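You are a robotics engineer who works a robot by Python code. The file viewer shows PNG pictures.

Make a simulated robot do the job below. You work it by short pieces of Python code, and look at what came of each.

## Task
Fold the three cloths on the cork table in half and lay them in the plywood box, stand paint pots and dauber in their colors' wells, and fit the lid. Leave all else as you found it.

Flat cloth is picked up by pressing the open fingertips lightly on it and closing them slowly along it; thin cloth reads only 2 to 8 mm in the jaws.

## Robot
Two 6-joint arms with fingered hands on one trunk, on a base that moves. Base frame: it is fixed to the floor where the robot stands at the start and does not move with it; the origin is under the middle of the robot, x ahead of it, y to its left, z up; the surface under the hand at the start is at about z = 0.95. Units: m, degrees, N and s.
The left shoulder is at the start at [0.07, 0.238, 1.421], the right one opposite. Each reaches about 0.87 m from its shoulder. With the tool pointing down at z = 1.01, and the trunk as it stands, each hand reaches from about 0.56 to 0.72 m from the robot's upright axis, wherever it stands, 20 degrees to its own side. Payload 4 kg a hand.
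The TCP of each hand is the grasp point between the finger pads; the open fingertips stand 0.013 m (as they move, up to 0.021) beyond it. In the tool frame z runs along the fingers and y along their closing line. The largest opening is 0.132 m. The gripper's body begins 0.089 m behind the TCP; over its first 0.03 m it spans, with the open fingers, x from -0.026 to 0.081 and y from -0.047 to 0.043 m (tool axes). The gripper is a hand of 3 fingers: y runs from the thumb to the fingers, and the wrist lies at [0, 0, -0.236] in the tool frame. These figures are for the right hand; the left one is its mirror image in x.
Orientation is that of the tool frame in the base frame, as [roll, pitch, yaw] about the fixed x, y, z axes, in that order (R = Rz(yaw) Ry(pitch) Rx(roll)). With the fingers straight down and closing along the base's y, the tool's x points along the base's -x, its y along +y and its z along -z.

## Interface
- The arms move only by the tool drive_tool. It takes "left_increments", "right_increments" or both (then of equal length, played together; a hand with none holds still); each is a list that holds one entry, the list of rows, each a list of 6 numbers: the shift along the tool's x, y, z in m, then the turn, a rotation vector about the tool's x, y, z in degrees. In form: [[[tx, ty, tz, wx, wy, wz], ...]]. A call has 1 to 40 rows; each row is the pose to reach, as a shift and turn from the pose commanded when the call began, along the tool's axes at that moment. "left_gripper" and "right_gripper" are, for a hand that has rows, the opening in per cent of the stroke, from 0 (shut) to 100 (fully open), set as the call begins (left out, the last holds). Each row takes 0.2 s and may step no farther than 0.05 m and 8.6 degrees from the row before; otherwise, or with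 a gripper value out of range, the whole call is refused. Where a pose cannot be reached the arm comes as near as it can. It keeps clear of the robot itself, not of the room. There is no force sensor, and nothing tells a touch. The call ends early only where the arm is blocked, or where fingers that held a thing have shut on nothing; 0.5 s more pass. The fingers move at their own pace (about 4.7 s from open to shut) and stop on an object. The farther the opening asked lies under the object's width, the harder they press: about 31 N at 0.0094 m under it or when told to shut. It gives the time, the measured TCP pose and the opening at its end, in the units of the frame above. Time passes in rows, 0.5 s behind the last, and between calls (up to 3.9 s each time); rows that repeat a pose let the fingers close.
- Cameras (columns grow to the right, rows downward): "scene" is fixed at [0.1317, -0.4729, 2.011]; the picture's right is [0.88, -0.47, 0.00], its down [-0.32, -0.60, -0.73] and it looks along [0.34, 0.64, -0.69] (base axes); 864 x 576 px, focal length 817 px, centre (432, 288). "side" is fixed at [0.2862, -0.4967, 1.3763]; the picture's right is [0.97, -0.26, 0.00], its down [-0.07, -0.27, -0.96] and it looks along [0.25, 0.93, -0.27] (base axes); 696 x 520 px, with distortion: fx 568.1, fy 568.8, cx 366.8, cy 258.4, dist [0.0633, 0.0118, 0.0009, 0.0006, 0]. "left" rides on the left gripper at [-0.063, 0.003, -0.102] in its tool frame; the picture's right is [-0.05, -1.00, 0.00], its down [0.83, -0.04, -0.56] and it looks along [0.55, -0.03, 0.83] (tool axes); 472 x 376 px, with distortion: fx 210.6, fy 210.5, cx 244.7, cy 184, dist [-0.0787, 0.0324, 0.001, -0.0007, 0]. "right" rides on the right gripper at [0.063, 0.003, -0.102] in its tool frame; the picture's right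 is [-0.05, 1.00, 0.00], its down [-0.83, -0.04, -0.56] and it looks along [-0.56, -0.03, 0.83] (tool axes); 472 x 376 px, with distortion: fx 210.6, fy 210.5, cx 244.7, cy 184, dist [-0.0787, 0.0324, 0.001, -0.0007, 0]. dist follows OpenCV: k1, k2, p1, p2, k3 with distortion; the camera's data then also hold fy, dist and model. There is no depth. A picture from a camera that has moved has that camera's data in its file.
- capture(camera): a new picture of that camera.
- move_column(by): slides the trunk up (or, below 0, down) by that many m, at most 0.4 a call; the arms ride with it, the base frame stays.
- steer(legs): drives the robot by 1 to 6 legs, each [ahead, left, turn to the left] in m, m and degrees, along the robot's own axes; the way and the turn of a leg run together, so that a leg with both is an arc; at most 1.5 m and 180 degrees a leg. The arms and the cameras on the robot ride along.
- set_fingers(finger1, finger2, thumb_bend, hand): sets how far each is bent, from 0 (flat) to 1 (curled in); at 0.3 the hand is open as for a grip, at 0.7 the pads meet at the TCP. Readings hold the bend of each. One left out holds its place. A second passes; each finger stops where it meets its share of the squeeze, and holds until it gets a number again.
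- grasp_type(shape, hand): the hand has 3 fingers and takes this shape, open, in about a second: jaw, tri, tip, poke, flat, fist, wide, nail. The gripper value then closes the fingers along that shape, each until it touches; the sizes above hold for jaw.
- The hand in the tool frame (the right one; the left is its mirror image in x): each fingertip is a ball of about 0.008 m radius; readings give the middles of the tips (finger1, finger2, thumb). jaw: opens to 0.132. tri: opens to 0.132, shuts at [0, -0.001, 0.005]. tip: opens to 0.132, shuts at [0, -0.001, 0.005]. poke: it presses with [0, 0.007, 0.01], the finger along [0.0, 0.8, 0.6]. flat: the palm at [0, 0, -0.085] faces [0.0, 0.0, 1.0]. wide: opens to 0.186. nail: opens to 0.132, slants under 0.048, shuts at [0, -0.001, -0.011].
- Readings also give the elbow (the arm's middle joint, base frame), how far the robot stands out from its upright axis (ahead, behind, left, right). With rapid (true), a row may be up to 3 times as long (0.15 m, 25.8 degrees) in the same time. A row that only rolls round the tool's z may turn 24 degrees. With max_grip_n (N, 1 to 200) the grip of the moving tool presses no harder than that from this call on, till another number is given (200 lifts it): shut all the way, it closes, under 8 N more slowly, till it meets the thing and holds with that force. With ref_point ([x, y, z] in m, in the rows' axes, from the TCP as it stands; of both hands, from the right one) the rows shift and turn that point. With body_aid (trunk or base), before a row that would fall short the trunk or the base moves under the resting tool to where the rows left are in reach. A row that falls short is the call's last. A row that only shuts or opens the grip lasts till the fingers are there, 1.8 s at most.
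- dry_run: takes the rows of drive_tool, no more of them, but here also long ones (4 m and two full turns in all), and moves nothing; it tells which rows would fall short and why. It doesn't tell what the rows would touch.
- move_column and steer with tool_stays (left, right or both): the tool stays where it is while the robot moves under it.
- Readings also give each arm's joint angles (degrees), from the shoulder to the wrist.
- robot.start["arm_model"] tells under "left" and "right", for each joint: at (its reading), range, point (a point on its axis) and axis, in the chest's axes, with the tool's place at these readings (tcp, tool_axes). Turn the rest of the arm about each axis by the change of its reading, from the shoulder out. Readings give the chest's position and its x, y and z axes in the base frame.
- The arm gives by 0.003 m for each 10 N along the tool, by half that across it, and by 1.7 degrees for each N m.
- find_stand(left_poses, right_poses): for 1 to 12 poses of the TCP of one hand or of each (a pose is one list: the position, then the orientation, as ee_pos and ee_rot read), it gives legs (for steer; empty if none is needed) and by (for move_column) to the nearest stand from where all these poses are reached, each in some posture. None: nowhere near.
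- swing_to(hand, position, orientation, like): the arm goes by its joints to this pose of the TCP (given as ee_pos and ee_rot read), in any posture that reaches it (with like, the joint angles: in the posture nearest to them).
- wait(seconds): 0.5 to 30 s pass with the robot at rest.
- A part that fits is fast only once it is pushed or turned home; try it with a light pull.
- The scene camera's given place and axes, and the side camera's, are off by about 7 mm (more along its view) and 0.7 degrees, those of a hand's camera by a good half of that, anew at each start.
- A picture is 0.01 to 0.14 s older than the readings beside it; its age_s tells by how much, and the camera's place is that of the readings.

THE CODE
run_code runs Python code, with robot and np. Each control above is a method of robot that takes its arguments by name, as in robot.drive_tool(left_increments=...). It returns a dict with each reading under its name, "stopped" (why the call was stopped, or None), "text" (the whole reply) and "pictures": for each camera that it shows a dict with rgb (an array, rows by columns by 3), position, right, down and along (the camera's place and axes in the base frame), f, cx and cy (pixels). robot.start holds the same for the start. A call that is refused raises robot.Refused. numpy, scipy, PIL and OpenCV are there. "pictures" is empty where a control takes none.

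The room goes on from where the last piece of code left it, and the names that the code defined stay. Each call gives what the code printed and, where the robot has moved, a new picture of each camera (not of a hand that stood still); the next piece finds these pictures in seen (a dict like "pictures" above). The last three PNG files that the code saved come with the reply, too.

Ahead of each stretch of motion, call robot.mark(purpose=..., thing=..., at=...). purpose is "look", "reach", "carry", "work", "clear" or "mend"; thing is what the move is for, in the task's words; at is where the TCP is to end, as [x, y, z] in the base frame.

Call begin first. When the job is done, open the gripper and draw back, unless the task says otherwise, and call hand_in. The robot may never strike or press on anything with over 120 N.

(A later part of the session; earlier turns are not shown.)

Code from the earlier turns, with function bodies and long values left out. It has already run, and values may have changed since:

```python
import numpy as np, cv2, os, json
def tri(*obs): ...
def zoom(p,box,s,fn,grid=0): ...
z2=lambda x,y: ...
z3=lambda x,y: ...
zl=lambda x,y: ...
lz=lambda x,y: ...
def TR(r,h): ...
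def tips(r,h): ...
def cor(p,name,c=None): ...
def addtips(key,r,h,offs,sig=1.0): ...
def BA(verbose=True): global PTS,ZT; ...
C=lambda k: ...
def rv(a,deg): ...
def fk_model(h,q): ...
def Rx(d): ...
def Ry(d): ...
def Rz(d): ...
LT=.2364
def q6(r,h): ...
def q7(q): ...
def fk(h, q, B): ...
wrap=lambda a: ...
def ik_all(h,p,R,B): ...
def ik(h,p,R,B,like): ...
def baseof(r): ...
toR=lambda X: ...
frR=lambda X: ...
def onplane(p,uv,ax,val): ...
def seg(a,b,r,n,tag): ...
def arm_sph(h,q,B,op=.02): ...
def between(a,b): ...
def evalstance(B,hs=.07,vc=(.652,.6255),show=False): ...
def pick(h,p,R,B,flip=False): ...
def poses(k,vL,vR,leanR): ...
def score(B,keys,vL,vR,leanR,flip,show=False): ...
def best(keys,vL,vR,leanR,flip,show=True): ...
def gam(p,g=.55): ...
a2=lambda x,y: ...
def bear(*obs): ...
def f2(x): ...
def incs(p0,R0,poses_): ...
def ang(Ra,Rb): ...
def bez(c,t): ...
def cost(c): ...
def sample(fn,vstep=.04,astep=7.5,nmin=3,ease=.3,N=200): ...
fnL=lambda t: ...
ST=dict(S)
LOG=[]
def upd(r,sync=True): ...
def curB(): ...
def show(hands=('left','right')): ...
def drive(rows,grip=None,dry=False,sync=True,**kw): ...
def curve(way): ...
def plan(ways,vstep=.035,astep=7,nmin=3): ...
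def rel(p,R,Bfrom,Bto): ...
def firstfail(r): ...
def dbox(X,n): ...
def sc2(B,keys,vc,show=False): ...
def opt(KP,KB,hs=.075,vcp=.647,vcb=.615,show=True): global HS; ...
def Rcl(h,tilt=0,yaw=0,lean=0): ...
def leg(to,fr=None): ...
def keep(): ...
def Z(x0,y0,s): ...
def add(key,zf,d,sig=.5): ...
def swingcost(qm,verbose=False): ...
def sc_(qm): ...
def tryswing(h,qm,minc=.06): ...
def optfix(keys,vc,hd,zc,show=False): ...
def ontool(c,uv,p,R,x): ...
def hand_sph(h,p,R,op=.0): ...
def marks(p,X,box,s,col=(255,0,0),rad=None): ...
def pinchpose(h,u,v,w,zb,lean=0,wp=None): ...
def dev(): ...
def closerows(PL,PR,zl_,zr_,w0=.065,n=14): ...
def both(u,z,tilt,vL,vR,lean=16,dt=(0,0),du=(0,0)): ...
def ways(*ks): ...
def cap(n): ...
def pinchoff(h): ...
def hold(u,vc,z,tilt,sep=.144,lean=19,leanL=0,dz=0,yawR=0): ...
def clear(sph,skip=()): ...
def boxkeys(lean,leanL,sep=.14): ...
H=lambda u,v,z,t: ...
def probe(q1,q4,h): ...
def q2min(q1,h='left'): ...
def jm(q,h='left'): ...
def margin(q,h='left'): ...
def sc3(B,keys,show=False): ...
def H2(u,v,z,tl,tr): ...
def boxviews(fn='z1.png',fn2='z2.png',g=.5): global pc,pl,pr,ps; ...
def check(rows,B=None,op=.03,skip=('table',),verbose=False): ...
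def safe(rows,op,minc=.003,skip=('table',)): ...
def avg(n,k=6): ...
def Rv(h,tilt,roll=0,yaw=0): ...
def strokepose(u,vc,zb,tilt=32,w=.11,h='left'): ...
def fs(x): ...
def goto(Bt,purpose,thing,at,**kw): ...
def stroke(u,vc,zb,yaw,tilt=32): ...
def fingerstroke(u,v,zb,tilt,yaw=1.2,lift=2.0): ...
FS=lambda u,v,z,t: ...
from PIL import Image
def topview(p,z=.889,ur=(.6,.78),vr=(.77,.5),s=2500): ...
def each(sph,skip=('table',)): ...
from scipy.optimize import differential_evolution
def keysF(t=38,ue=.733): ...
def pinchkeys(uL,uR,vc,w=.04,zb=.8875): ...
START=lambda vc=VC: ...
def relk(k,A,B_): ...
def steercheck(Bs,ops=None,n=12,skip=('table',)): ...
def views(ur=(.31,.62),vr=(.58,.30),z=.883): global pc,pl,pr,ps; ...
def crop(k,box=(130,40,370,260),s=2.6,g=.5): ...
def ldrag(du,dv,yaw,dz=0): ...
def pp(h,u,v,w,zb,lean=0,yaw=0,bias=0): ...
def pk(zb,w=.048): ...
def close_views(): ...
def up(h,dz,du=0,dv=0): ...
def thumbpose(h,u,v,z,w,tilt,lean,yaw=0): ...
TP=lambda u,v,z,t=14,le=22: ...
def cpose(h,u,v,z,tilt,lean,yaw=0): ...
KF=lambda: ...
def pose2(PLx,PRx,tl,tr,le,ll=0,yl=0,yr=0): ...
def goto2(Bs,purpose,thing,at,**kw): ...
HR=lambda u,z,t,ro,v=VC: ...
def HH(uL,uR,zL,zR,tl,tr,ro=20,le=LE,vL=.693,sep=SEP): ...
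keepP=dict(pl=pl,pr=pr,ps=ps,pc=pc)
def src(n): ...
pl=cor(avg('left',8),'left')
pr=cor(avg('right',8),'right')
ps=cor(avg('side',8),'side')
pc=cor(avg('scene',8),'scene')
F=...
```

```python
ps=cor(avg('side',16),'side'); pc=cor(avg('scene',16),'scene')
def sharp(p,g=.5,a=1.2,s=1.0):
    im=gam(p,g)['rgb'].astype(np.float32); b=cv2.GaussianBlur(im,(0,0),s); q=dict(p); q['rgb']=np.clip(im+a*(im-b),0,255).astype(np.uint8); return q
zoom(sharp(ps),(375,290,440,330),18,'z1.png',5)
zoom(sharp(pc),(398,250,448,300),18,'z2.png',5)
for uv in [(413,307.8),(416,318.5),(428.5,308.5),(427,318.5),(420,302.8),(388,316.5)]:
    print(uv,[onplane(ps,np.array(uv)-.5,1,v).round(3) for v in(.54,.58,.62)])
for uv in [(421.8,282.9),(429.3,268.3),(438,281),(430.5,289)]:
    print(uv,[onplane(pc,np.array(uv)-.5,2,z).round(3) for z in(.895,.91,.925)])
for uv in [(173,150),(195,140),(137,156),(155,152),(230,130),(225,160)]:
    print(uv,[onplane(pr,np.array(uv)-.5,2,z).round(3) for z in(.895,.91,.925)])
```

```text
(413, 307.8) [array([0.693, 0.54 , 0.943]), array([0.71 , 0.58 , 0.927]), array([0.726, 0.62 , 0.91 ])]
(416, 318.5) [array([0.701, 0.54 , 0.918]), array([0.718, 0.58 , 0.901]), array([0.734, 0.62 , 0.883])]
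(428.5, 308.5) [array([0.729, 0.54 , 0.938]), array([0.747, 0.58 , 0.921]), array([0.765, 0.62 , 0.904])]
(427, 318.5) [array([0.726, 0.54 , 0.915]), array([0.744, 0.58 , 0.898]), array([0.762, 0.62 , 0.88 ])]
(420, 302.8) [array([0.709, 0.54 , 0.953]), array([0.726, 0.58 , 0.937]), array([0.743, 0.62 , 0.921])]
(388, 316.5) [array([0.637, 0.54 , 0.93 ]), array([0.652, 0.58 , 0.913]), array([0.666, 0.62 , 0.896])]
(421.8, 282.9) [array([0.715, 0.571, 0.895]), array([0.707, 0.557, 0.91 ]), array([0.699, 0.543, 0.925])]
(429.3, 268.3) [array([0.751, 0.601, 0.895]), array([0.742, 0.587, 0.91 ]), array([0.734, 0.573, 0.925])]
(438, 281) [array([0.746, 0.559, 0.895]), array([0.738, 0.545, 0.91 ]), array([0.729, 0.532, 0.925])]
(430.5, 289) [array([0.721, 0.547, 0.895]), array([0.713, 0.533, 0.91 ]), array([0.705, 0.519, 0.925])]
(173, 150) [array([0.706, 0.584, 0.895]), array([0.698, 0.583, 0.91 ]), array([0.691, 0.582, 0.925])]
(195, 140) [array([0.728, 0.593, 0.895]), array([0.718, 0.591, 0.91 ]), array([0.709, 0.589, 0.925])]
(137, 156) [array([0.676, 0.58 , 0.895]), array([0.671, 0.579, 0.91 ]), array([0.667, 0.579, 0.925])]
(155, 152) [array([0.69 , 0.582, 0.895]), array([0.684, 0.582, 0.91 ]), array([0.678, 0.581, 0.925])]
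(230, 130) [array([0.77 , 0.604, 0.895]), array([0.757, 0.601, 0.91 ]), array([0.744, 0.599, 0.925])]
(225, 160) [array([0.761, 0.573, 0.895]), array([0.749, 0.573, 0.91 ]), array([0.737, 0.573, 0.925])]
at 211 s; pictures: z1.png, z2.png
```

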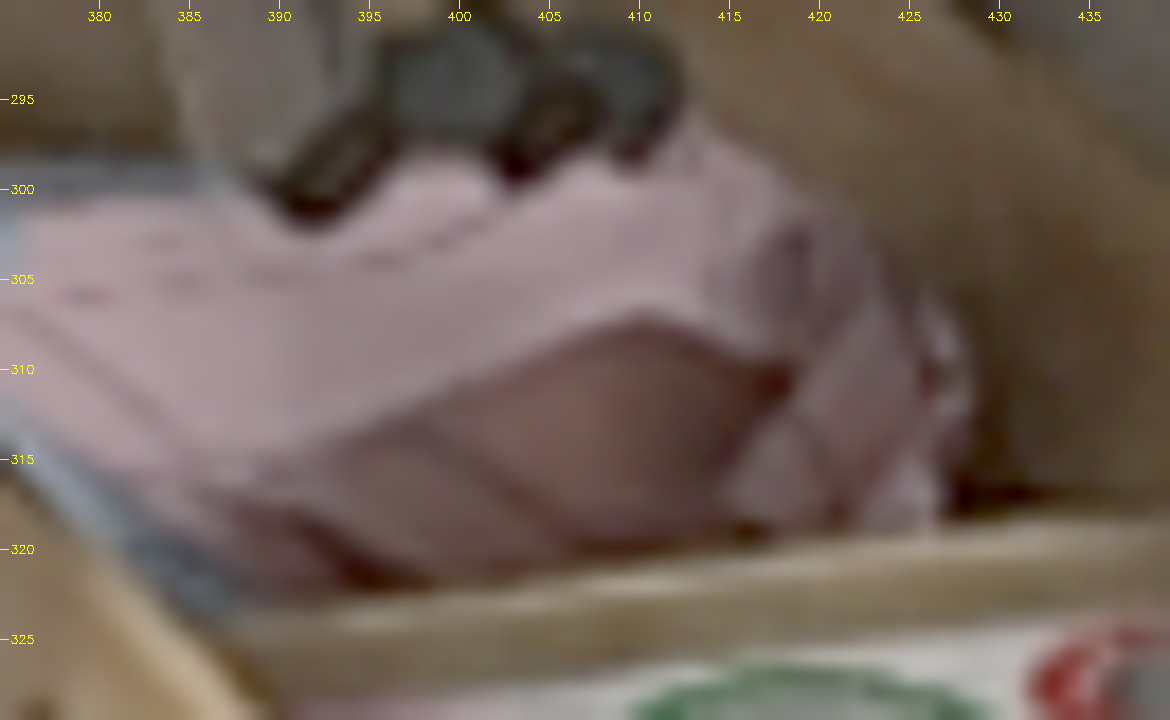

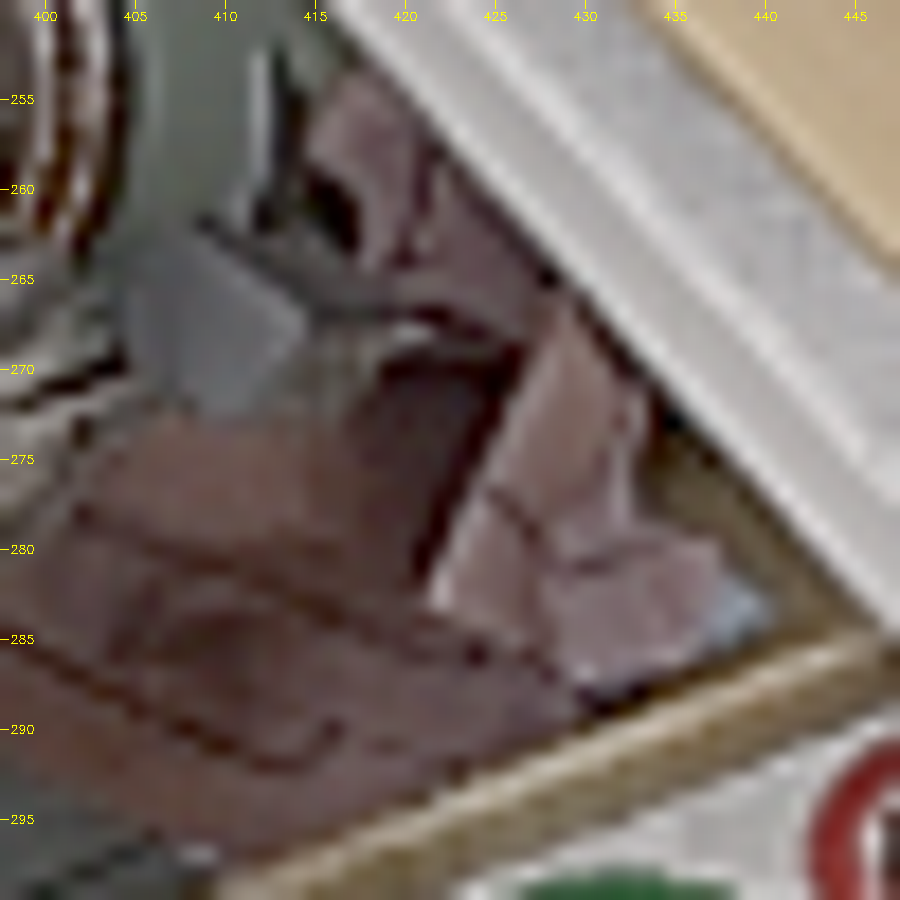

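```python
def evalpose(B,K,ops,show=False,skip=('table',)):
    w=99; sp={}
    for h,(p,R) in K.items():
        q=pick(h,p,R,B)
        if q is None: return -99
        sp[h]=arm_sph(h,q,B,ops[h]); c=clear([s for s in sp[h] if s[2] not in('tip','finger')],skip)
        w=min(w,jm(q,h),c[0]*400)
        if show: print('  ',h,toR(p).round(3),q.round(0),round(jm(q,h),1),each(sp[h]))
    if len(sp)==2:
        b=between(sp['left'],sp['right']); w=min(w,b[0]*400)
        if show: print('   between',b)
    return w
ops={'left':.03,'right':.03}
for tl in (12,18,24,30):
    def f(x):
        K={'left':cpose('left',.742,.69,.903,tl,x[4],x[6]),'right':cpose('right',.738,.55,.905,tl,x[5],x[7])}
        return -evalpose(x[:4],K,ops)
    r_=differential_evolution(f,[(-.1,.03),(.38,.47),(5,25),(1.15,1.32),(-10,5),(20,42),(-8,8),(-8,8)],seed=1,maxiter=25,popsize=10,tol=1e-3,polish=False)
    x=r_.x; print(tl,x.round(3),-r_.fun); evalpose(x[:4],{'left':cpose('left',.742,.69,.903,tl,x[4],x[6]),'right':cpose('right',.738,.55,.905,tl,x[5],x[7])},ops,True)
print([ (r['robot x, y, heading'],r['stands out']) for r in LOG[:3]]); print(robot.start['stands out'])
```

```text
12 [ 0.002  0.451  7.481  1.188 -9.863 36.806  7.767 -7.153] 2.44
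   left [0.741 0.691 0.907] [ 66.  -2.  38.   8. -92.   5.] 10.1 {'shelf': (0.0061, 'wrist'), 'back': (-0.012, 'finger'), 'wall': (0.007, 'wrist'), 'frame': (0.0108, 'elbow'), 'door': (0.0257, 'sh'), 'bback': (-0.0105, 'finger'), 'br2': (0.0199, 'wrist')}
   right [0.737 0.547 0.909] [ 57. -15.  47.  22. -80.  20.] 14.6 {'back': (-0.0067, 'finger'), 'bback': (-0.0105, 'finger'), 'bdiv': (-0.0024, 'finger')}
   between (0.0651, 'cam', 'cam')
18 [ 0.022  0.425  5.128  1.168 -8.875 38.112  7.979  1.945] 4.96
   left [0.741 0.691 0.907] [  54.    3.   65.   10. -100.    5.] 14.9 {'shelf': (0.0124, 'wrist'), 'back': (-0.0056, 'finger'), 'wall': (0.0145, 'wrist'), 'frame': (0.0208, 'elbow'), 'handle': (0.0246, 'upper'), 'bback': (-0.0105, 'finger'), 'br2': (0.0227, 'wrist')}
   right [0.737 0.547 0.908] [ 57. -19.  47.  22. -80.  10.] 9.2 {'back': (-0.0089, 'finger'), 'bback': (-0.0105, 'finger'), 'bdiv': (-0.0049, 'finger')}
   between (0.0688, 'cam', 'cam')
24 [-0.006  0.451 13.289  1.229 -2.598 28.122  7.798  3.84 ] 8.44
   left [0.74  0.69  0.907] [ 59. -12.  41.  -7. -77.   6.] 11.5 {'shelf': (0.0211, 'wrist'), 'back': (0.0003, 'finger'), 'frame': (0.0216, 'elbow'), 'door': (0.0221, 'sh'), 'bback': (-0.0078, 'finger'), 'br2': (0.0224, 'wrist')}
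   right [0.736 0.548 0.909] [ 48. -11.  58.  15. -78.   8.] 20.2 {'back': (-0.0019, 'finger'), 'bback': (-0.0085, 'finger'), 'bdiv': (-0.004, 'finger')}
   between (0.0378, 'cam', 'cam')
30 [ 0.009  0.398 15.559  1.159  4.807 30.671 -2.646  7.855] 13.200000000000001
   left [0.74  0.69  0.907] [ 56. -12.  58.  -7. -84.  -8.] 20.2 {'back': (0.007, 'finger'), 'bback': (-0.003, 'finger')}
   right [0.736 0.547 0.908] [ 48. -14.  68.  15. -82.   7.] 19.4 {'back': (0.0009, 'finger'), 'bback': (-0.0066, 'finger'), 'bdiv': (-0.012, 'finger')}
   between (0.0428, 'cam', 'cam')
[([-0.1387, -0.0244, 22.7], [0.66, 0.26, 0.6, 0.3]), ([-0.1386, -0.0244, 22.7], [0.66, 0.26, 0.35, 0.31]), ([-0.1386, -0.0244, 22.7], [0.75, 0.26, 0.3, 0.31])]
[0.66, 0.24, 0.6, 0.3]
at 211 s; pictures: none, as the robot has not moved
```

```python
B=curB()
def cp(X,R): return frR(X)-R@np.array([0,0,.0046]),R
for tilt,roll,yaw in [(28,27,15),(28,27,25),(30,25,25),(35,22,25),(25,30,15),(25,30,25),(35,27,20)]:
    p,R=cp([.69,.588,.912],Rv('right',tilt,roll,yaw)); q=pick('right',p,R,B)
    print((tilt,roll,yaw),None if q is None else (q.round(0),round(margin(q,'right'),1),each(arm_sph('right',q,B,.036))), 'x',toR(R[:,0]).round(2),'y',toR(R[:,1]).round(2))
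for X,tilt,roll,yaw in [((.64,.70,1.05),65,0,0),((.66,.70,1.05),65,0,-5),((.68,.70,1.05),70,0,-5),((.66,.70,1.03),55,0,-5),((.64,.69,1.05),65,0,-10)]:
    p,R=cp(X,Rv('left',tilt,roll,yaw)); q=pick('left',p,R,B)
    print(X,tilt,yaw,None if q is None else (q.round(0),round(margin(q,'left'),1),each(arm_sph('left',q,B,.03))))
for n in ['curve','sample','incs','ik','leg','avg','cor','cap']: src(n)
```

```text
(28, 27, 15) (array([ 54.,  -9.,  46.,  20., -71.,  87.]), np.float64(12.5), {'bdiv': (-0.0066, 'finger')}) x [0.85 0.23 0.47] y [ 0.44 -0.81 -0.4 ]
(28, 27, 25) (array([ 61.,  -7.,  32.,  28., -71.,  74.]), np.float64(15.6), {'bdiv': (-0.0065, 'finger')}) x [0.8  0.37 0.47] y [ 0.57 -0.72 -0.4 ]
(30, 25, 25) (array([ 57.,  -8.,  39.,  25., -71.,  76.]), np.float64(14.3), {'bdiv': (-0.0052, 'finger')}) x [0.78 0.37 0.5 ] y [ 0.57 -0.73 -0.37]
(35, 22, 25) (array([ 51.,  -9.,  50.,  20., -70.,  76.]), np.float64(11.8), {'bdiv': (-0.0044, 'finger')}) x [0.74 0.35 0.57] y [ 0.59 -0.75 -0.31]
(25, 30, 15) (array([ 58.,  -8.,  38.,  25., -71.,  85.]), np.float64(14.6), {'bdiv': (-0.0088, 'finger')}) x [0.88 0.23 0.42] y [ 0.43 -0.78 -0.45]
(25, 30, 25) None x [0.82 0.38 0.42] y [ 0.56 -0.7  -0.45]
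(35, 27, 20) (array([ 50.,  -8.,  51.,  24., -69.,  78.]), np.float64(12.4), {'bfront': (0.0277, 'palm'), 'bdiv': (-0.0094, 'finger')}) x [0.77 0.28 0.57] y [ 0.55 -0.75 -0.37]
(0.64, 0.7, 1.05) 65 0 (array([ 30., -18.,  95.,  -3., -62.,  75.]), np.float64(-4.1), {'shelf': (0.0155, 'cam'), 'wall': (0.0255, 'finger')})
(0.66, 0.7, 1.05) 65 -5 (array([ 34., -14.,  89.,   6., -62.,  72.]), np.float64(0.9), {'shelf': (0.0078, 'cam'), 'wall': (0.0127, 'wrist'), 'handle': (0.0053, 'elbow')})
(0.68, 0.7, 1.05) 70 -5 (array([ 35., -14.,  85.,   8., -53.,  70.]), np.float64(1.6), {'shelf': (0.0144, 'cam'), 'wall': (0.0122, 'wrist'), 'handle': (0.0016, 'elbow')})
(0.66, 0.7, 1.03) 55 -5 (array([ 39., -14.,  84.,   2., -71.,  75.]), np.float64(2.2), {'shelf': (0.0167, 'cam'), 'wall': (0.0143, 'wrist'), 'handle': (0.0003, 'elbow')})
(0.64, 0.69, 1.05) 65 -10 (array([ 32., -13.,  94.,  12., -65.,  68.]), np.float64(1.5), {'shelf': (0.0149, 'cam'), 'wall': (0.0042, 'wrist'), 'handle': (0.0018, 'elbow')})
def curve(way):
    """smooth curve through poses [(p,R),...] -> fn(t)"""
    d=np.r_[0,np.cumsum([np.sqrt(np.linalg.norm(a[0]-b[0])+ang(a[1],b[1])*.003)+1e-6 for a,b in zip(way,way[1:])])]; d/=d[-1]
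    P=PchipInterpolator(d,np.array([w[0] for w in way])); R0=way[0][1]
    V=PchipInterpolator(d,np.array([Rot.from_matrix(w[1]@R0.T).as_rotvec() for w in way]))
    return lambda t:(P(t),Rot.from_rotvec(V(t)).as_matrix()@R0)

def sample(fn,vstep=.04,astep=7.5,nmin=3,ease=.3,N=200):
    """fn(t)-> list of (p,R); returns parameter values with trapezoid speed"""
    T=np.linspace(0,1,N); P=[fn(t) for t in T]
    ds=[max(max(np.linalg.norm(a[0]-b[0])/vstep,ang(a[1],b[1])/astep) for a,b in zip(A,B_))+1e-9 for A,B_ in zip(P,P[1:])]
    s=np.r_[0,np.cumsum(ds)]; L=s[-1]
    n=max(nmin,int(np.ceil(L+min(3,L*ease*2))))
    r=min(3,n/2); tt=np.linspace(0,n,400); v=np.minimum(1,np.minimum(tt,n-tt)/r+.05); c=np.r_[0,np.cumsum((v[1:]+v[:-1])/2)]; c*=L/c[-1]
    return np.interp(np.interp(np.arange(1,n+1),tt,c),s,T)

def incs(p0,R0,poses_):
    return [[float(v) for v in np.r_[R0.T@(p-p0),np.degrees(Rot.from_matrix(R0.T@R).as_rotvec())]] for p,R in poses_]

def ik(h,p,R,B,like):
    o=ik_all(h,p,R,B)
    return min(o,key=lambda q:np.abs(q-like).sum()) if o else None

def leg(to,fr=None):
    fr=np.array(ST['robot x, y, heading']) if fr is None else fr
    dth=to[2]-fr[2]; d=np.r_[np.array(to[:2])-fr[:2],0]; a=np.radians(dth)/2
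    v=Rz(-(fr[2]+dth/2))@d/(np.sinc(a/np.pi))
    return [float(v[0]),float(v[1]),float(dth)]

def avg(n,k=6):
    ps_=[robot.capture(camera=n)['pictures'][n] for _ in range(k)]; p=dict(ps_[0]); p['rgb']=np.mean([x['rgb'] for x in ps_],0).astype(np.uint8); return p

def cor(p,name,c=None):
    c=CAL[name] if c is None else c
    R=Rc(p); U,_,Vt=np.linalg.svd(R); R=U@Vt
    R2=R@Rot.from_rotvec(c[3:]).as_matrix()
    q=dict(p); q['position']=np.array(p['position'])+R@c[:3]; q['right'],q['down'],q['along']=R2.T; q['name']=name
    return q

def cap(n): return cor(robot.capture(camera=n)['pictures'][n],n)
at 211 s; pictures: none, as the robot has not moved
```

```python
RP=Rv('right',27,18,6); XP=np.array([.692,.588,.912])
pP=cp(XP,RP); q=pick('right',*pP,B); print(q.round(0),margin(q,'right'),each(arm_sph('right',q,B,.034)),toR(RP[:,0]).round(2),toR(RP[:,1]).round(2),toR(RP[:,2]).round(2))
preP=(pP[0]-.04*RP[:,2],RP)
WL=fk('left',q6(ST,'left'),B)['W']; RLw=Rv('left',58,0,-2); pLw=(WL+RLw[:,2]*LT,RLw); print(toR(pLw[0]))
rows=plan({'left':[pLw],'right':[preP]},vstep=.03,astep=8)
print(safe(rows,.034)); check(rows,op=.034,verbose=True)
```

```text
[ 53. -15.  49.   0. -72. 103.] 6.725514777417031 {'shelf': (0.0249, 'wrist'), 'bdiv': (0.0046, 'finger')} [0.89 0.09 0.45] [ 0.24 -0.93 -0.28] [ 0.4   0.35 -0.85]
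[0.7347 0.6765 1.016 ]
  rows 15 {'left': [(0.0073, 'handle', 'elbow', 7), (2.7, 0, array([ 50., -16.,  58.,  -9., -62.,  -3.]))], 'right': [(-0.0047, 'shelf', 'wrist', 14), (2.0, 5, array([ 43., -17.,  70.,  -6., -70.,  45.]))]} between (0.0108, 'cam', 'cam', 2)
TOO CLOSE -0.0047
False
    0 left [0.707 0.693 0.978] [ 50. -16.  58.  -9. -62.  -3.] (0.0112, 'handle', 'elbow')
    0 right [0.708 0.564 0.979] [ 40. -14.  73.   2. -64.   8.] (0.0295, 'shelf', 'wrist')
    1 left [0.708 0.693 0.98 ] [ 50. -16.  58.  -9. -62.   1.] (0.0107, 'handle', 'elbow')
    1 right [0.706 0.565 0.978] [ 41. -15.  73.   1. -65.  13.] (0.0285, 'shelf', 'wrist')
    2 left [0.71  0.691 0.983] [ 51. -16.  58.  -7. -61.   7.] (0.0099, 'handle', 'elbow')
    2 right [0.704 0.565 0.975] [ 41. -15.  73.  -1. -66.  20.] (0.0264, 'shelf', 'wrist')
    3 left [0.712 0.69  0.986] [ 51. -16.  58.  -6. -61.  13.] (0.0092, 'handle', 'elbow')
    3 right [0.701 0.566 0.973] [ 41. -16.  72.  -3. -67.  29.] (0.0236, 'shelf', 'wrist')
    4 left [0.715 0.689 0.989] [ 51. -16.  57.  -5. -60.  20.] (0.0085, 'handle', 'elbow')
    4 right [0.698 0.566 0.971] [ 42. -17.  71.  -5. -69.  37.] (0.0204, 'shelf', 'wrist')
    5 left [0.717 0.687 0.992] [ 51. -15.  57.  -4. -59.  27.] (0.0079, 'handle', 'elbow')
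    5 right [0.695 0.567 0.968] [ 43. -17.  70.  -6. -70.  45.] (0.0169, 'shelf', 'wrist')
    6 left [0.719 0.686 0.995] [ 51. -15.  58.  -3. -59.  33.] (0.0075, 'handle', 'elbow')
    6 right [0.693 0.568 0.966] [ 44. -17.  69.  -6. -72.  53.] (0.0132, 'shelf', 'wrist')
    7 left [0.722 0.684 0.998] [ 51. -15.  58.  -3. -58.  40.] (0.0073, 'handle', 'elbow')
    7 right [0.69  0.568 0.963] [ 45. -17.  68.  -6. -74.  61.] (0.0094, 'shelf', 'wrist')
    8 left [0.724 0.683 1.002] [ 51. -15.  58.  -2. -57.  47.] (0.0073, 'handle', 'elbow')
    8 right [0.687 0.569 0.961] [ 46. -17.  67.  -6. -75.  69.] (0.0057, 'shelf', 'wrist')
    9 left [0.726 0.682 1.005] [ 51. -15.  58.  -2. -56.  54.] (0.0075, 'handle', 'elbow')
    9 right [0.684 0.57  0.959] [ 47. -17.  66.  -5. -77.  76.] (0.0023, 'shelf', 'wrist')
    10 left [0.729 0.68  1.008] [ 51. -16.  58.  -2. -55.  62.] (0.0081, 'handle', 'elbow')
    10 right [0.682 0.571 0.956] [ 48. -17.  64.  -4. -78.  84.] (-0.0005, 'shelf', 'wrist')
    11 left [0.731 0.679 1.011] [ 50. -16.  58.  -2. -53.  69.] (0.009, 'handle', 'elbow')
    11 right [0.679 0.571 0.954] [ 48. -16.  63.  -3. -79.  91.] (-0.0024, 'shelf', 'wrist')
    12 left [0.733 0.678 1.014] [ 50. -16.  58.  -3. -52.  75.] (0.0101, 'handle', 'elbow')
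    12 right [0.676 0.572 0.952] [ 49. -16.  62.  -2. -80.  97.] (-0.0038, 'shelf', 'wrist')
    13 left [0.734 0.677 1.015] [ 50. -16.  58.  -3. -52.  80.] (0.0109, 'handle', 'elbow')
    13 right [0.675 0.572 0.95 ] [ 49. -15.  61.  -1. -81. 101.] (-0.0045, 'shelf', 'wrist')
    14 left [0.735 0.677 1.016] [ 50. -16.  58.  -3. -51.  81.] (0.0113, 'handle', 'elbow')
    14 right [0.674 0.572 0.95 ] [ 50. -15.  61.  -0. -81. 103.] (-0.0047, 'shelf', 'wrist')
  rows 15 {'left': [(0.0073, 'handle', 'elbow', 7), (2.7, 0, array([ 50., -16.,  58.,  -9., -62.,  -3.]))], 'right': [(-0.0047, 'shelf', 'wrist', 14), (2.0, 5, array([ 43., -17.,  70.,  -6., -70.,  45.]))]} between (0.0108, 'cam', 'cam', 2)
at 211 s; pictures: scene, side
```

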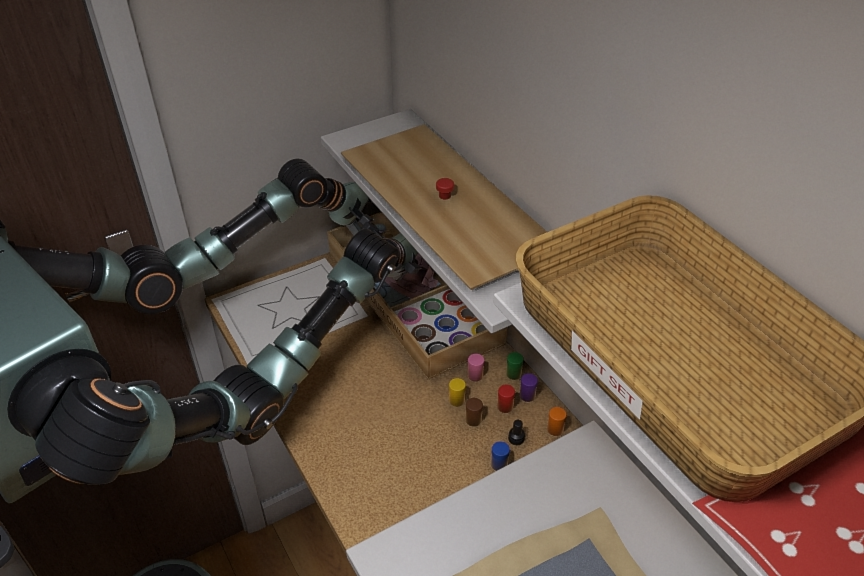

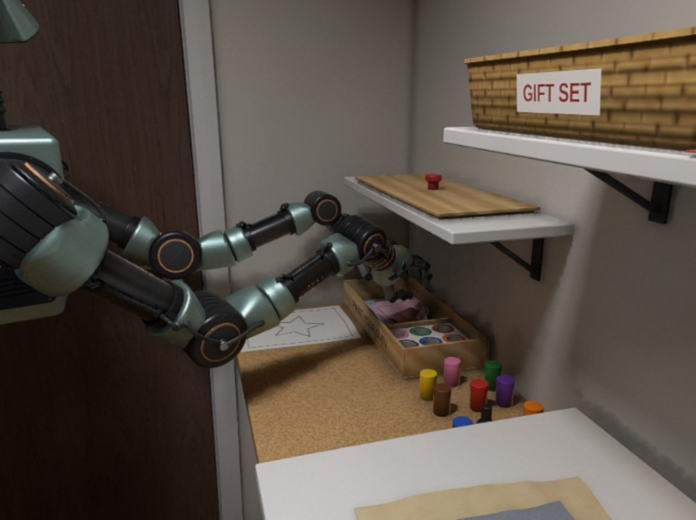

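```python
RP=Rv('right',31,18,8); pP=cp(XP,RP)
Rpre=Rv('right',37,18,8); preP=cp([.680,.580,.945],Rpre)
rows=plan({'left':[pLw],'right':[preP]},vstep=.03,astep=8.3)
if safe(rows,.036,minc=.005):
    robot.mark(purpose='mend',thing='pink cloth',at=[float(v) for v in preP[0]])
    drive(rows,grip={'right':.036,'left':.036}); show()
    pl=cor(avg('left',6),'left'); pr=cor(avg('right',6),'right')
    T=tips(ST,'right'); TT=np.array(ST['right_fingertips'])@pP[1].T+pP[0]
    a=marks(gam(pr,.55),TT,(100,60,400,300),3,rad=.008); b=marks(gam(pl,.55),TT,(172,60,472,300),3,rad=.008)
    Image.fromarray(np.hstack([a,b])).save('z1.png')
```

```text
rows 14 {'left': [(0.0073, 'handle', 'elbow', 7), (2.7, 0, array([ 50., -16.,  58.,  -9., -62.,  -3.]))], 'right': [(0.0206, 'bdiv', 'finger', 13), (1.1, 8, array([ 42., -17.,  71.,  -5., -70.,  69.]))]} between (0.0124, 'cam', 'cam', 2)
t 214.3 stopped None base [-0.0775, 0.4338, 17.0] chest [-0.0703  0.4349 16.697   1.2397]
  left room [0.7351 0.6761 1.0175] z-axis [ 0.848 -0.03  -0.528] y-axis [ 0.035  0.999 -0.001] open 0.0361 q [ 50.7 -16.3  57.9  -3.2 -51.5  81.4] tips [[-0.012, 0.0263, 0.0053], [0.0126, 0.0257, 0.0046], [0.0, -0.0269, 0.0039]]
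  right room [0.6772 0.5789 0.948 ] z-axis [ 0.526  0.382 -0.76 ] y-axis [ 0.313 -0.918 -0.244] open 0.0359 q [ 42.8 -17.4  69.   -3.6 -73.1  97.6] tips [[0.0122, 0.0264, 0.0051], [-0.0122, 0.0263, 0.0041], [0.0005, -0.0275, 0.0045]]
at 214 s; pictures: scene, right, left, side, z1.png
```

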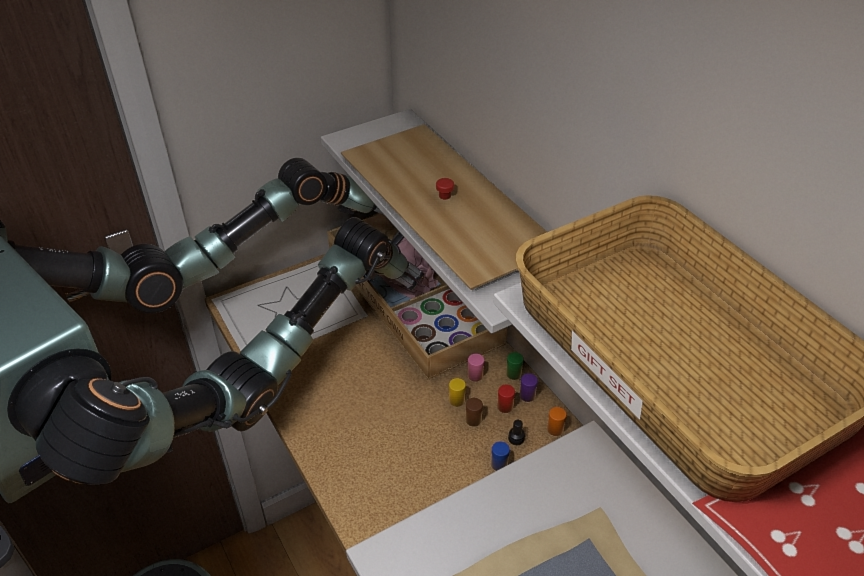

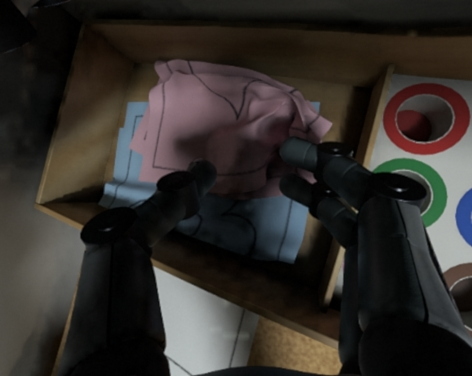

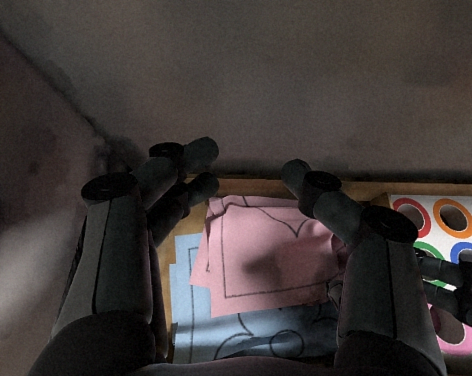

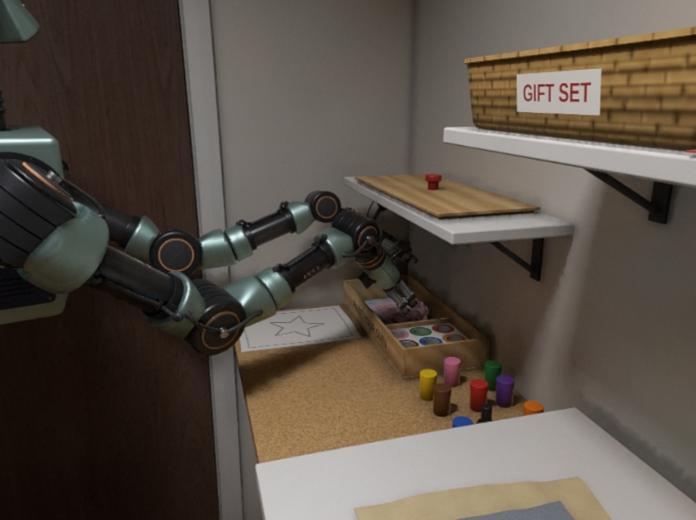

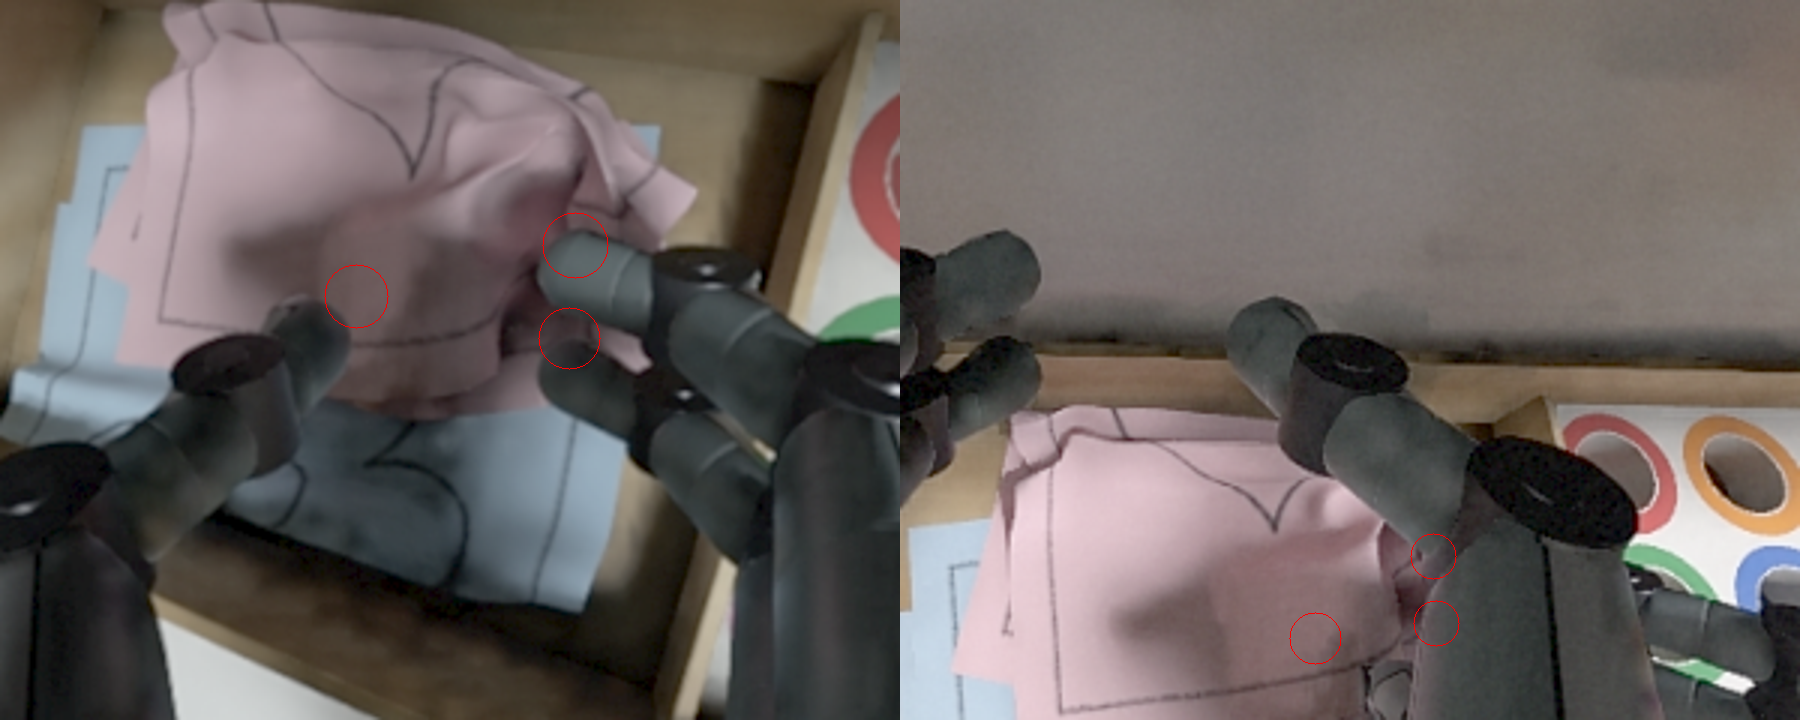

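```python
a=cp([.691,.585,.917],RP); b=cp([.692,.587,.912],RP)
rows=plan({'right':[a]},vstep=.012,astep=4)
if safe(rows,.036,minc=.001):
    robot.mark(purpose='mend',thing='pink cloth',at=[float(v) for v in b[0]])
    drive(rows,sync=False); dev()
    n=8; rows={'right':[(a[0]+(b[0]-a[0])*min(1,(i+1)/6),RP) for i in range(n)]}
    drive(rows,grip={'right':0},sync=False); dev(); show(('right',))
    pl=cor(avg('left',4),'left'); pr=cor(avg('right',4),'right')
    Image.fromarray(np.hstack([marks(gam(pr,.55),np.zeros((0,3))+[0,0,9] if 0 else [[0,0,9]],(100,60,400,300),3),marks(gam(pl,.55),[[0,0,9]],(172,136,472,376),3)])).save('z1.png')
```

```text
rows 4 {'right': [(0.0045, 'bdiv', 'finger', 3), (1.9, 0, array([ 43., -17.,  67.,  -3., -73.,  98.]))]} between (0.0448, 'finger', 'cam', 3)
   left meas-cmd mm [-0.8  0.3 -0.4] deg [0.1 0.2 0.1] tips [[0.746, 0.7024, 1.0245], [0.7323, 0.7022, 1.004], [0.7367, 0.6495, 1.015]]
   right meas-cmd mm [ 0.4 -0.2  0.3] deg [ 0.4 -0.2  0.1] tips [[0.7096, 0.5622, 0.9161], [0.6885, 0.559, 0.9043], [0.6837, 0.61, 0.925]]
   left meas-cmd mm [-0.7  0.3 -0.5] deg [0.1 0.2 0.1] tips [[0.7461, 0.7024, 1.0244], [0.7324, 0.7022, 1.0039], [0.7368, 0.6494, 1.0149]]
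   right meas-cmd mm [ 0.6 -0.1  0.3] deg [ 0.4 -0.2  0.2] tips [[0.7016, 0.5905, 0.9219], [0.6793, 0.5882, 0.9093], [0.6921, 0.5822, 0.9149]]
t 219.1 stopped None base [-0.0775, 0.4338, 17.0] chest [-0.0701  0.4348 16.697   1.2397]
  right room [0.6906 0.5852 0.916 ] z-axis [ 0.444  0.381 -0.811] y-axis [ 0.294 -0.917 -0.27 ] open 0.0 q [ 49.3 -14.9  54.3   0.6 -69.9  99.5] tips [[0.013, -0.0032, 0.0021], [-0.0127, -0.0043, 0.0016], [0.0003, 0.0035, 0.0004]]
at 220 s; pictures: scene, right, side, z1.png
```

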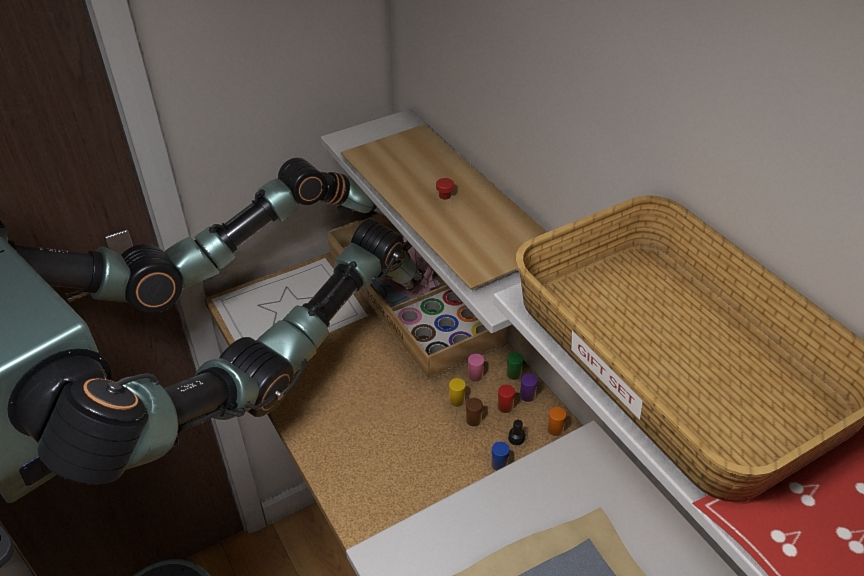

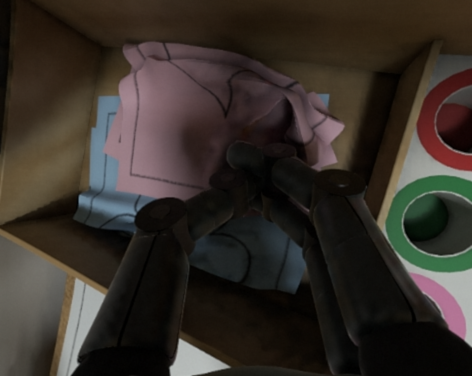

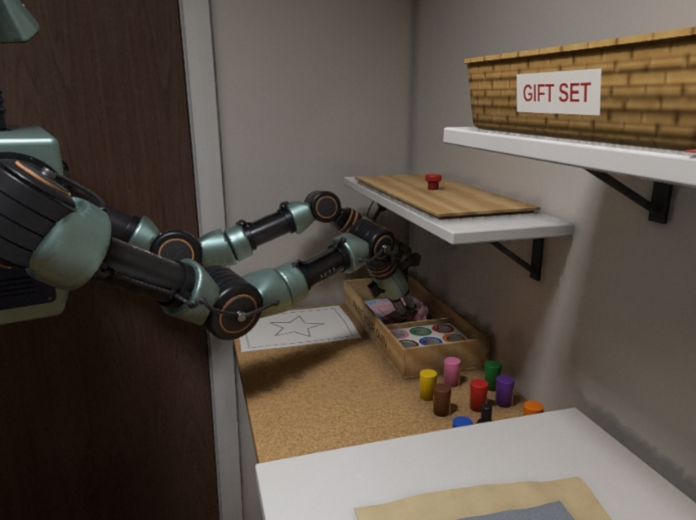

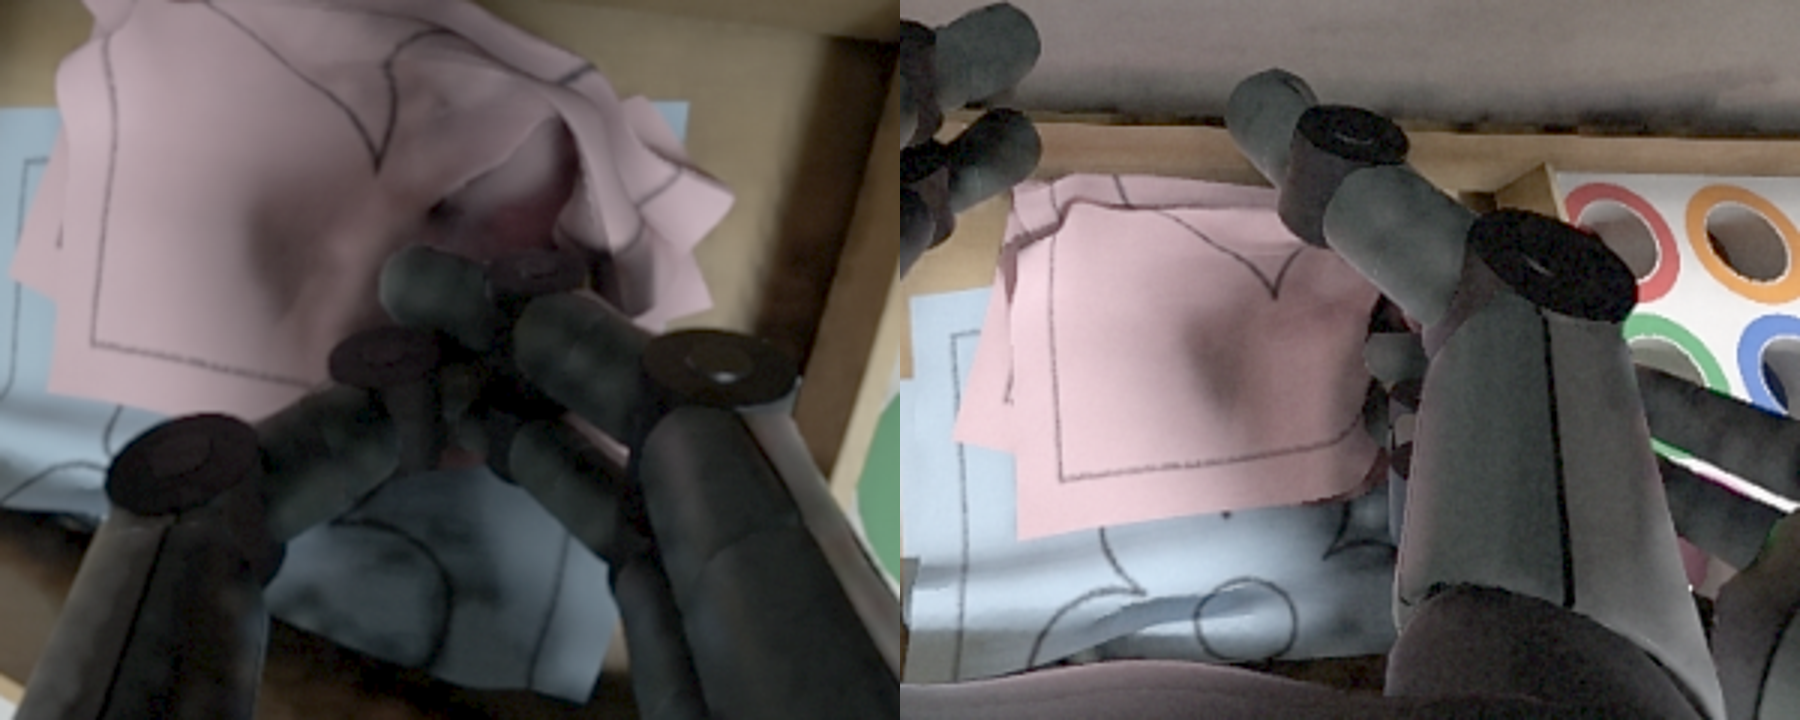

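```python
B=curB()
for tilt,roll,yaw in [(20,5,15),(20,8,15),(20,10,10),(20,5,25),(25,5,20),(25,8,15),(15,8,15),(15,10,5),(25,3,25),(20,3,20)]:
    p,R=cp([.695,.59,.905],Rv('right',tilt,roll,yaw)); q=pick('right',p,R,B)
    print((tilt,roll,yaw),None if q is None else (q.round(0),round(margin(q,'right'),1),each(arm_sph('right',q,B,.04))), 'x',toR(R[:,0]).round(2),'y',toR(R[:,1]).round(2))
```

```text
(20, 5, 15) None x [0.91 0.24 0.34] y [ 0.29 -0.95 -0.08]
(20, 8, 15) None x [0.91 0.24 0.34] y [ 0.3  -0.94 -0.13]
(20, 10, 10) None x [0.93 0.16 0.34] y [ 0.23 -0.96 -0.16]
(20, 5, 25) None x [0.85 0.4  0.34] y [ 0.45 -0.89 -0.08]
(25, 5, 20) (array([ 62., -16.,  32.,  -6., -70.,  97.]), np.float64(6.4), {'shelf': (0.0209, 'wrist'), 'bdiv': (0.0113, 'finger')}) x [0.85 0.31 0.42] y [ 0.38 -0.92 -0.08]
(25, 8, 15) (array([ 61., -16.,  34.,  -5., -70., 101.]), np.float64(6.5), {'shelf': (0.0219, 'wrist'), 'bdiv': (0.0094, 'finger')}) x [0.88 0.23 0.42] y [ 0.31 -0.94 -0.13]
(15, 8, 15) None x [0.93 0.25 0.26] y [ 0.29 -0.95 -0.13]
(15, 10, 5) None x [0.96 0.08 0.26] y [ 0.13 -0.98 -0.17]
(25, 3, 25) (array([ 63., -16.,  31.,  -6., -70.,  92.]), np.float64(6.5), {'shelf': (0.0203, 'wrist'), 'bdiv': (0.0126, 'finger')}) x [0.82 0.38 0.42] y [ 0.44 -0.9  -0.05]
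(20, 3, 20) None x [0.88 0.32 0.34] y [ 0.36 -0.93 -0.05]
at 220 s; pictures: none, as the robot has not moved
```

```python
RP=Rv('right',27,4,22); a=cp([.692,.588,.932],RP)
rows=plan({'right':[a]},vstep=.012,astep=5,nmin=5)
if safe(rows,.046,minc=.001):
    robot.mark(purpose='mend',thing='pink cloth',at=[float(v) for v in a[0]])
    drive(rows,grip={'right':.046},sync=False); dev(); show(('right',))
    pl=cor(avg('left',6),'left'); pr=cor(avg('right',6),'right'); ps=cor(avg('side',8),'side')
    b=cp([.692,.588,.905],RP); TT=np.array(ST['right_fingertips'])@b[1].T+b[0]; print(toR(TT).round(4))
    Image.fromarray(np.hstack([marks(gam(pr,.5),TT,(100,30,400,270),3,rad=.008),marks(gam(pl,.55),TT,(172,136,472,376),3,rad=.008)])).save('z1.png')
    zoom(sharp(ps),(365,280,445,335),14,'z2.png',5)
```

```text
rows 5 {'right': [(-0.0027, 'shelf', 'wrist', 4), (5.2, 4, array([ 58., -17.,  43.,  -7., -76.,  94.]))]} between (0.0149, 'finger', 'cam', 4)
TOO CLOSE -0.0027
at 222 s; pictures: scene, side
```

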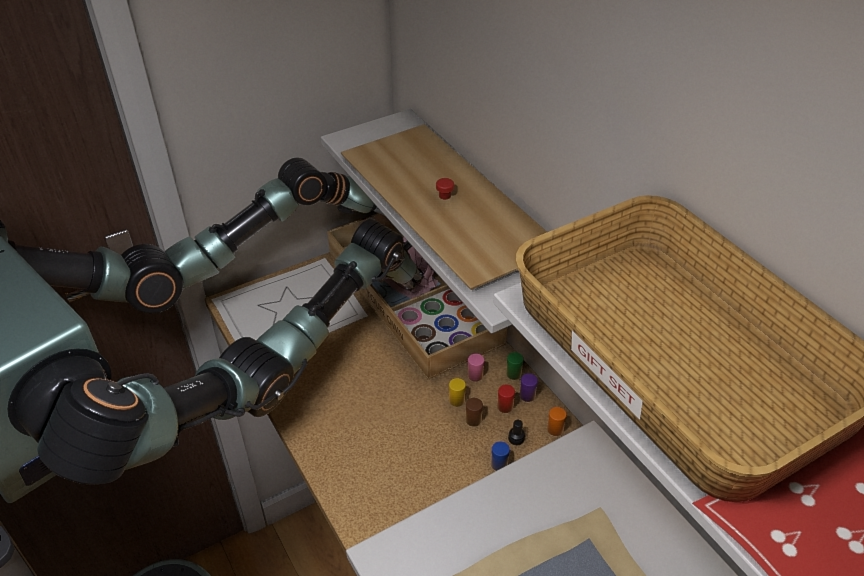

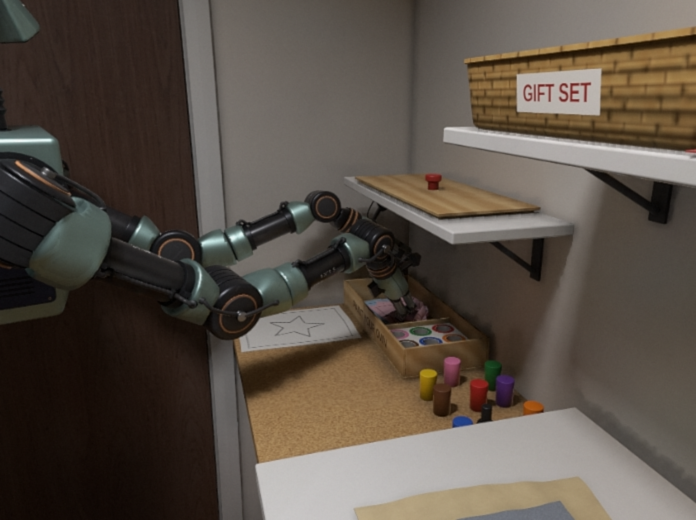

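```python
Rq=Rv('right',32,9,20); a=cp([.690,.586,.928],Rq)
rows=plan({'right':[a]},vstep=.012,astep=5,nmin=6)
if safe(rows,.046,minc=.003):
    robot.mark(purpose='mend',thing='pink cloth',at=[float(v) for v in a[0]])
    drive(rows,grip={'right':.046},sync=False); dev(); show(('right',))
    pl=cor(avg('left',6),'left'); pr=cor(avg('right',6),'right'); ps=cor(avg('side',8),'side')
    b=cp([.692,.588,.905],RP); TT=np.array(ST['right_fingertips'])@b[1].T+b[0]; print(toR(TT).round(4))
    Image.fromarray(np.hstack([marks(gam(pr,.5),TT,(100,30,400,270),3,rad=.008),marks(gam(pl,.55),TT,(172,136,472,376),3,rad=.008)])).save('z1.png')
    zoom(sharp(ps),(365,280,445,335),14,'z2.png',5)
```

```text
rows 6 {'right': [(0.0012, 'bdiv', 'finger', 0), (4.9, 5, array([ 51., -16.,  54.,  -4., -74.,  92.]))]} between (0.0277, 'finger', 'cam', 5)
TOO CLOSE 0.0012
at 224 s; pictures: scene, side
```

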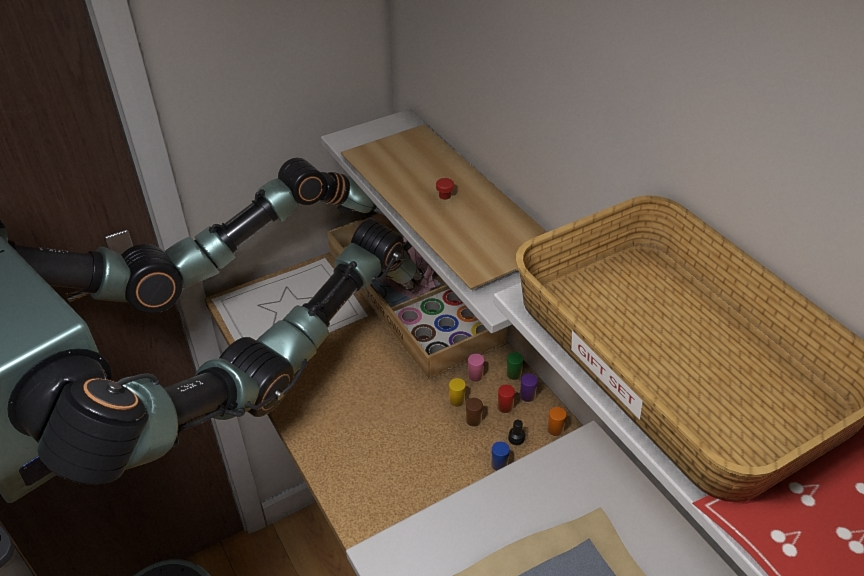

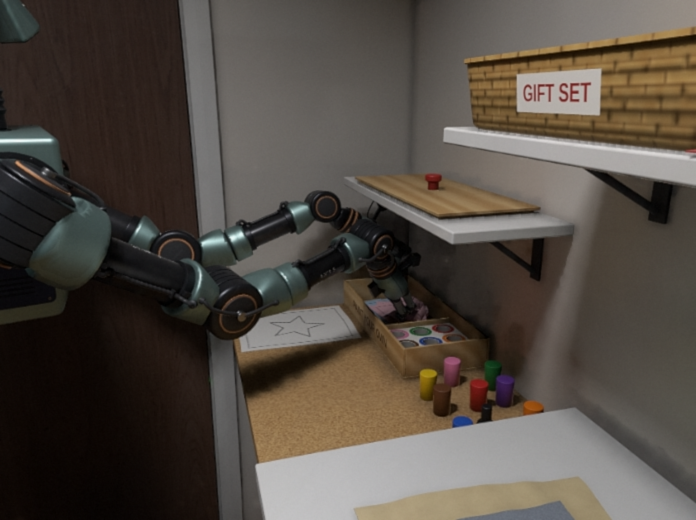

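```python
robot.mark(purpose='mend',thing='pink cloth',at=[float(v) for v in a[0]])
drive(rows,grip={'right':.046},sync=False); dev(); show(('right',))
pl=cor(avg('left',6),'left'); pr=cor(avg('right',6),'right'); ps=cor(avg('side',8),'side')
b=cp([.692,.588,.905],RP); TT=np.array(ST['right_fingertips'])@b[1].T+b[0]; print(toR(TT).round(4))
Image.fromarray(np.hstack([marks(gam(pr,.5),TT,(100,30,400,270),3,rad=.008),marks(gam(pl,.55),TT,(172,136,472,376),3,rad=.008)])).save('z1.png')
zoom(sharp(ps),(365,280,445,335),14,'z2.png',5)
```

```text
left meas-cmd mm [-0.6  0.3 -0.6] deg [0.1 0.2 0.1] tips [[0.7462, 0.7024, 1.0243], [0.7325, 0.7022, 1.0038], [0.7369, 0.6494, 1.0148]]
   right meas-cmd mm [ 0.9 -0.3 -0.1] deg [0.2 0.1 0. ] tips [[0.7133, 0.5627, 0.9298], [0.6943, 0.5545, 0.9162], [0.6774, 0.6139, 0.9323]]
t 225.2 stopped None base [-0.0775, 0.4338, 17.0] chest [-0.0701  0.4348 16.697   1.2397]
  right room [0.6889 0.5842 0.9318] z-axis [ 0.437  0.328 -0.837] y-axis [ 0.416 -0.899 -0.136] open 0.046 q [ 51.5 -16.1  54.1  -3.2 -73.8  91.5] tips [[0.0122, 0.0297, 0.0053], [-0.0125, 0.0311, 0.0057], [-0.0003, -0.0316, 0.0043]]
[[0.7143 0.5651 0.9081]
 [0.6946 0.5557 0.8964]
 [0.6789 0.6167 0.9071]]
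at 225 s; pictures: scene, right, side, z1.png, z2.png
```

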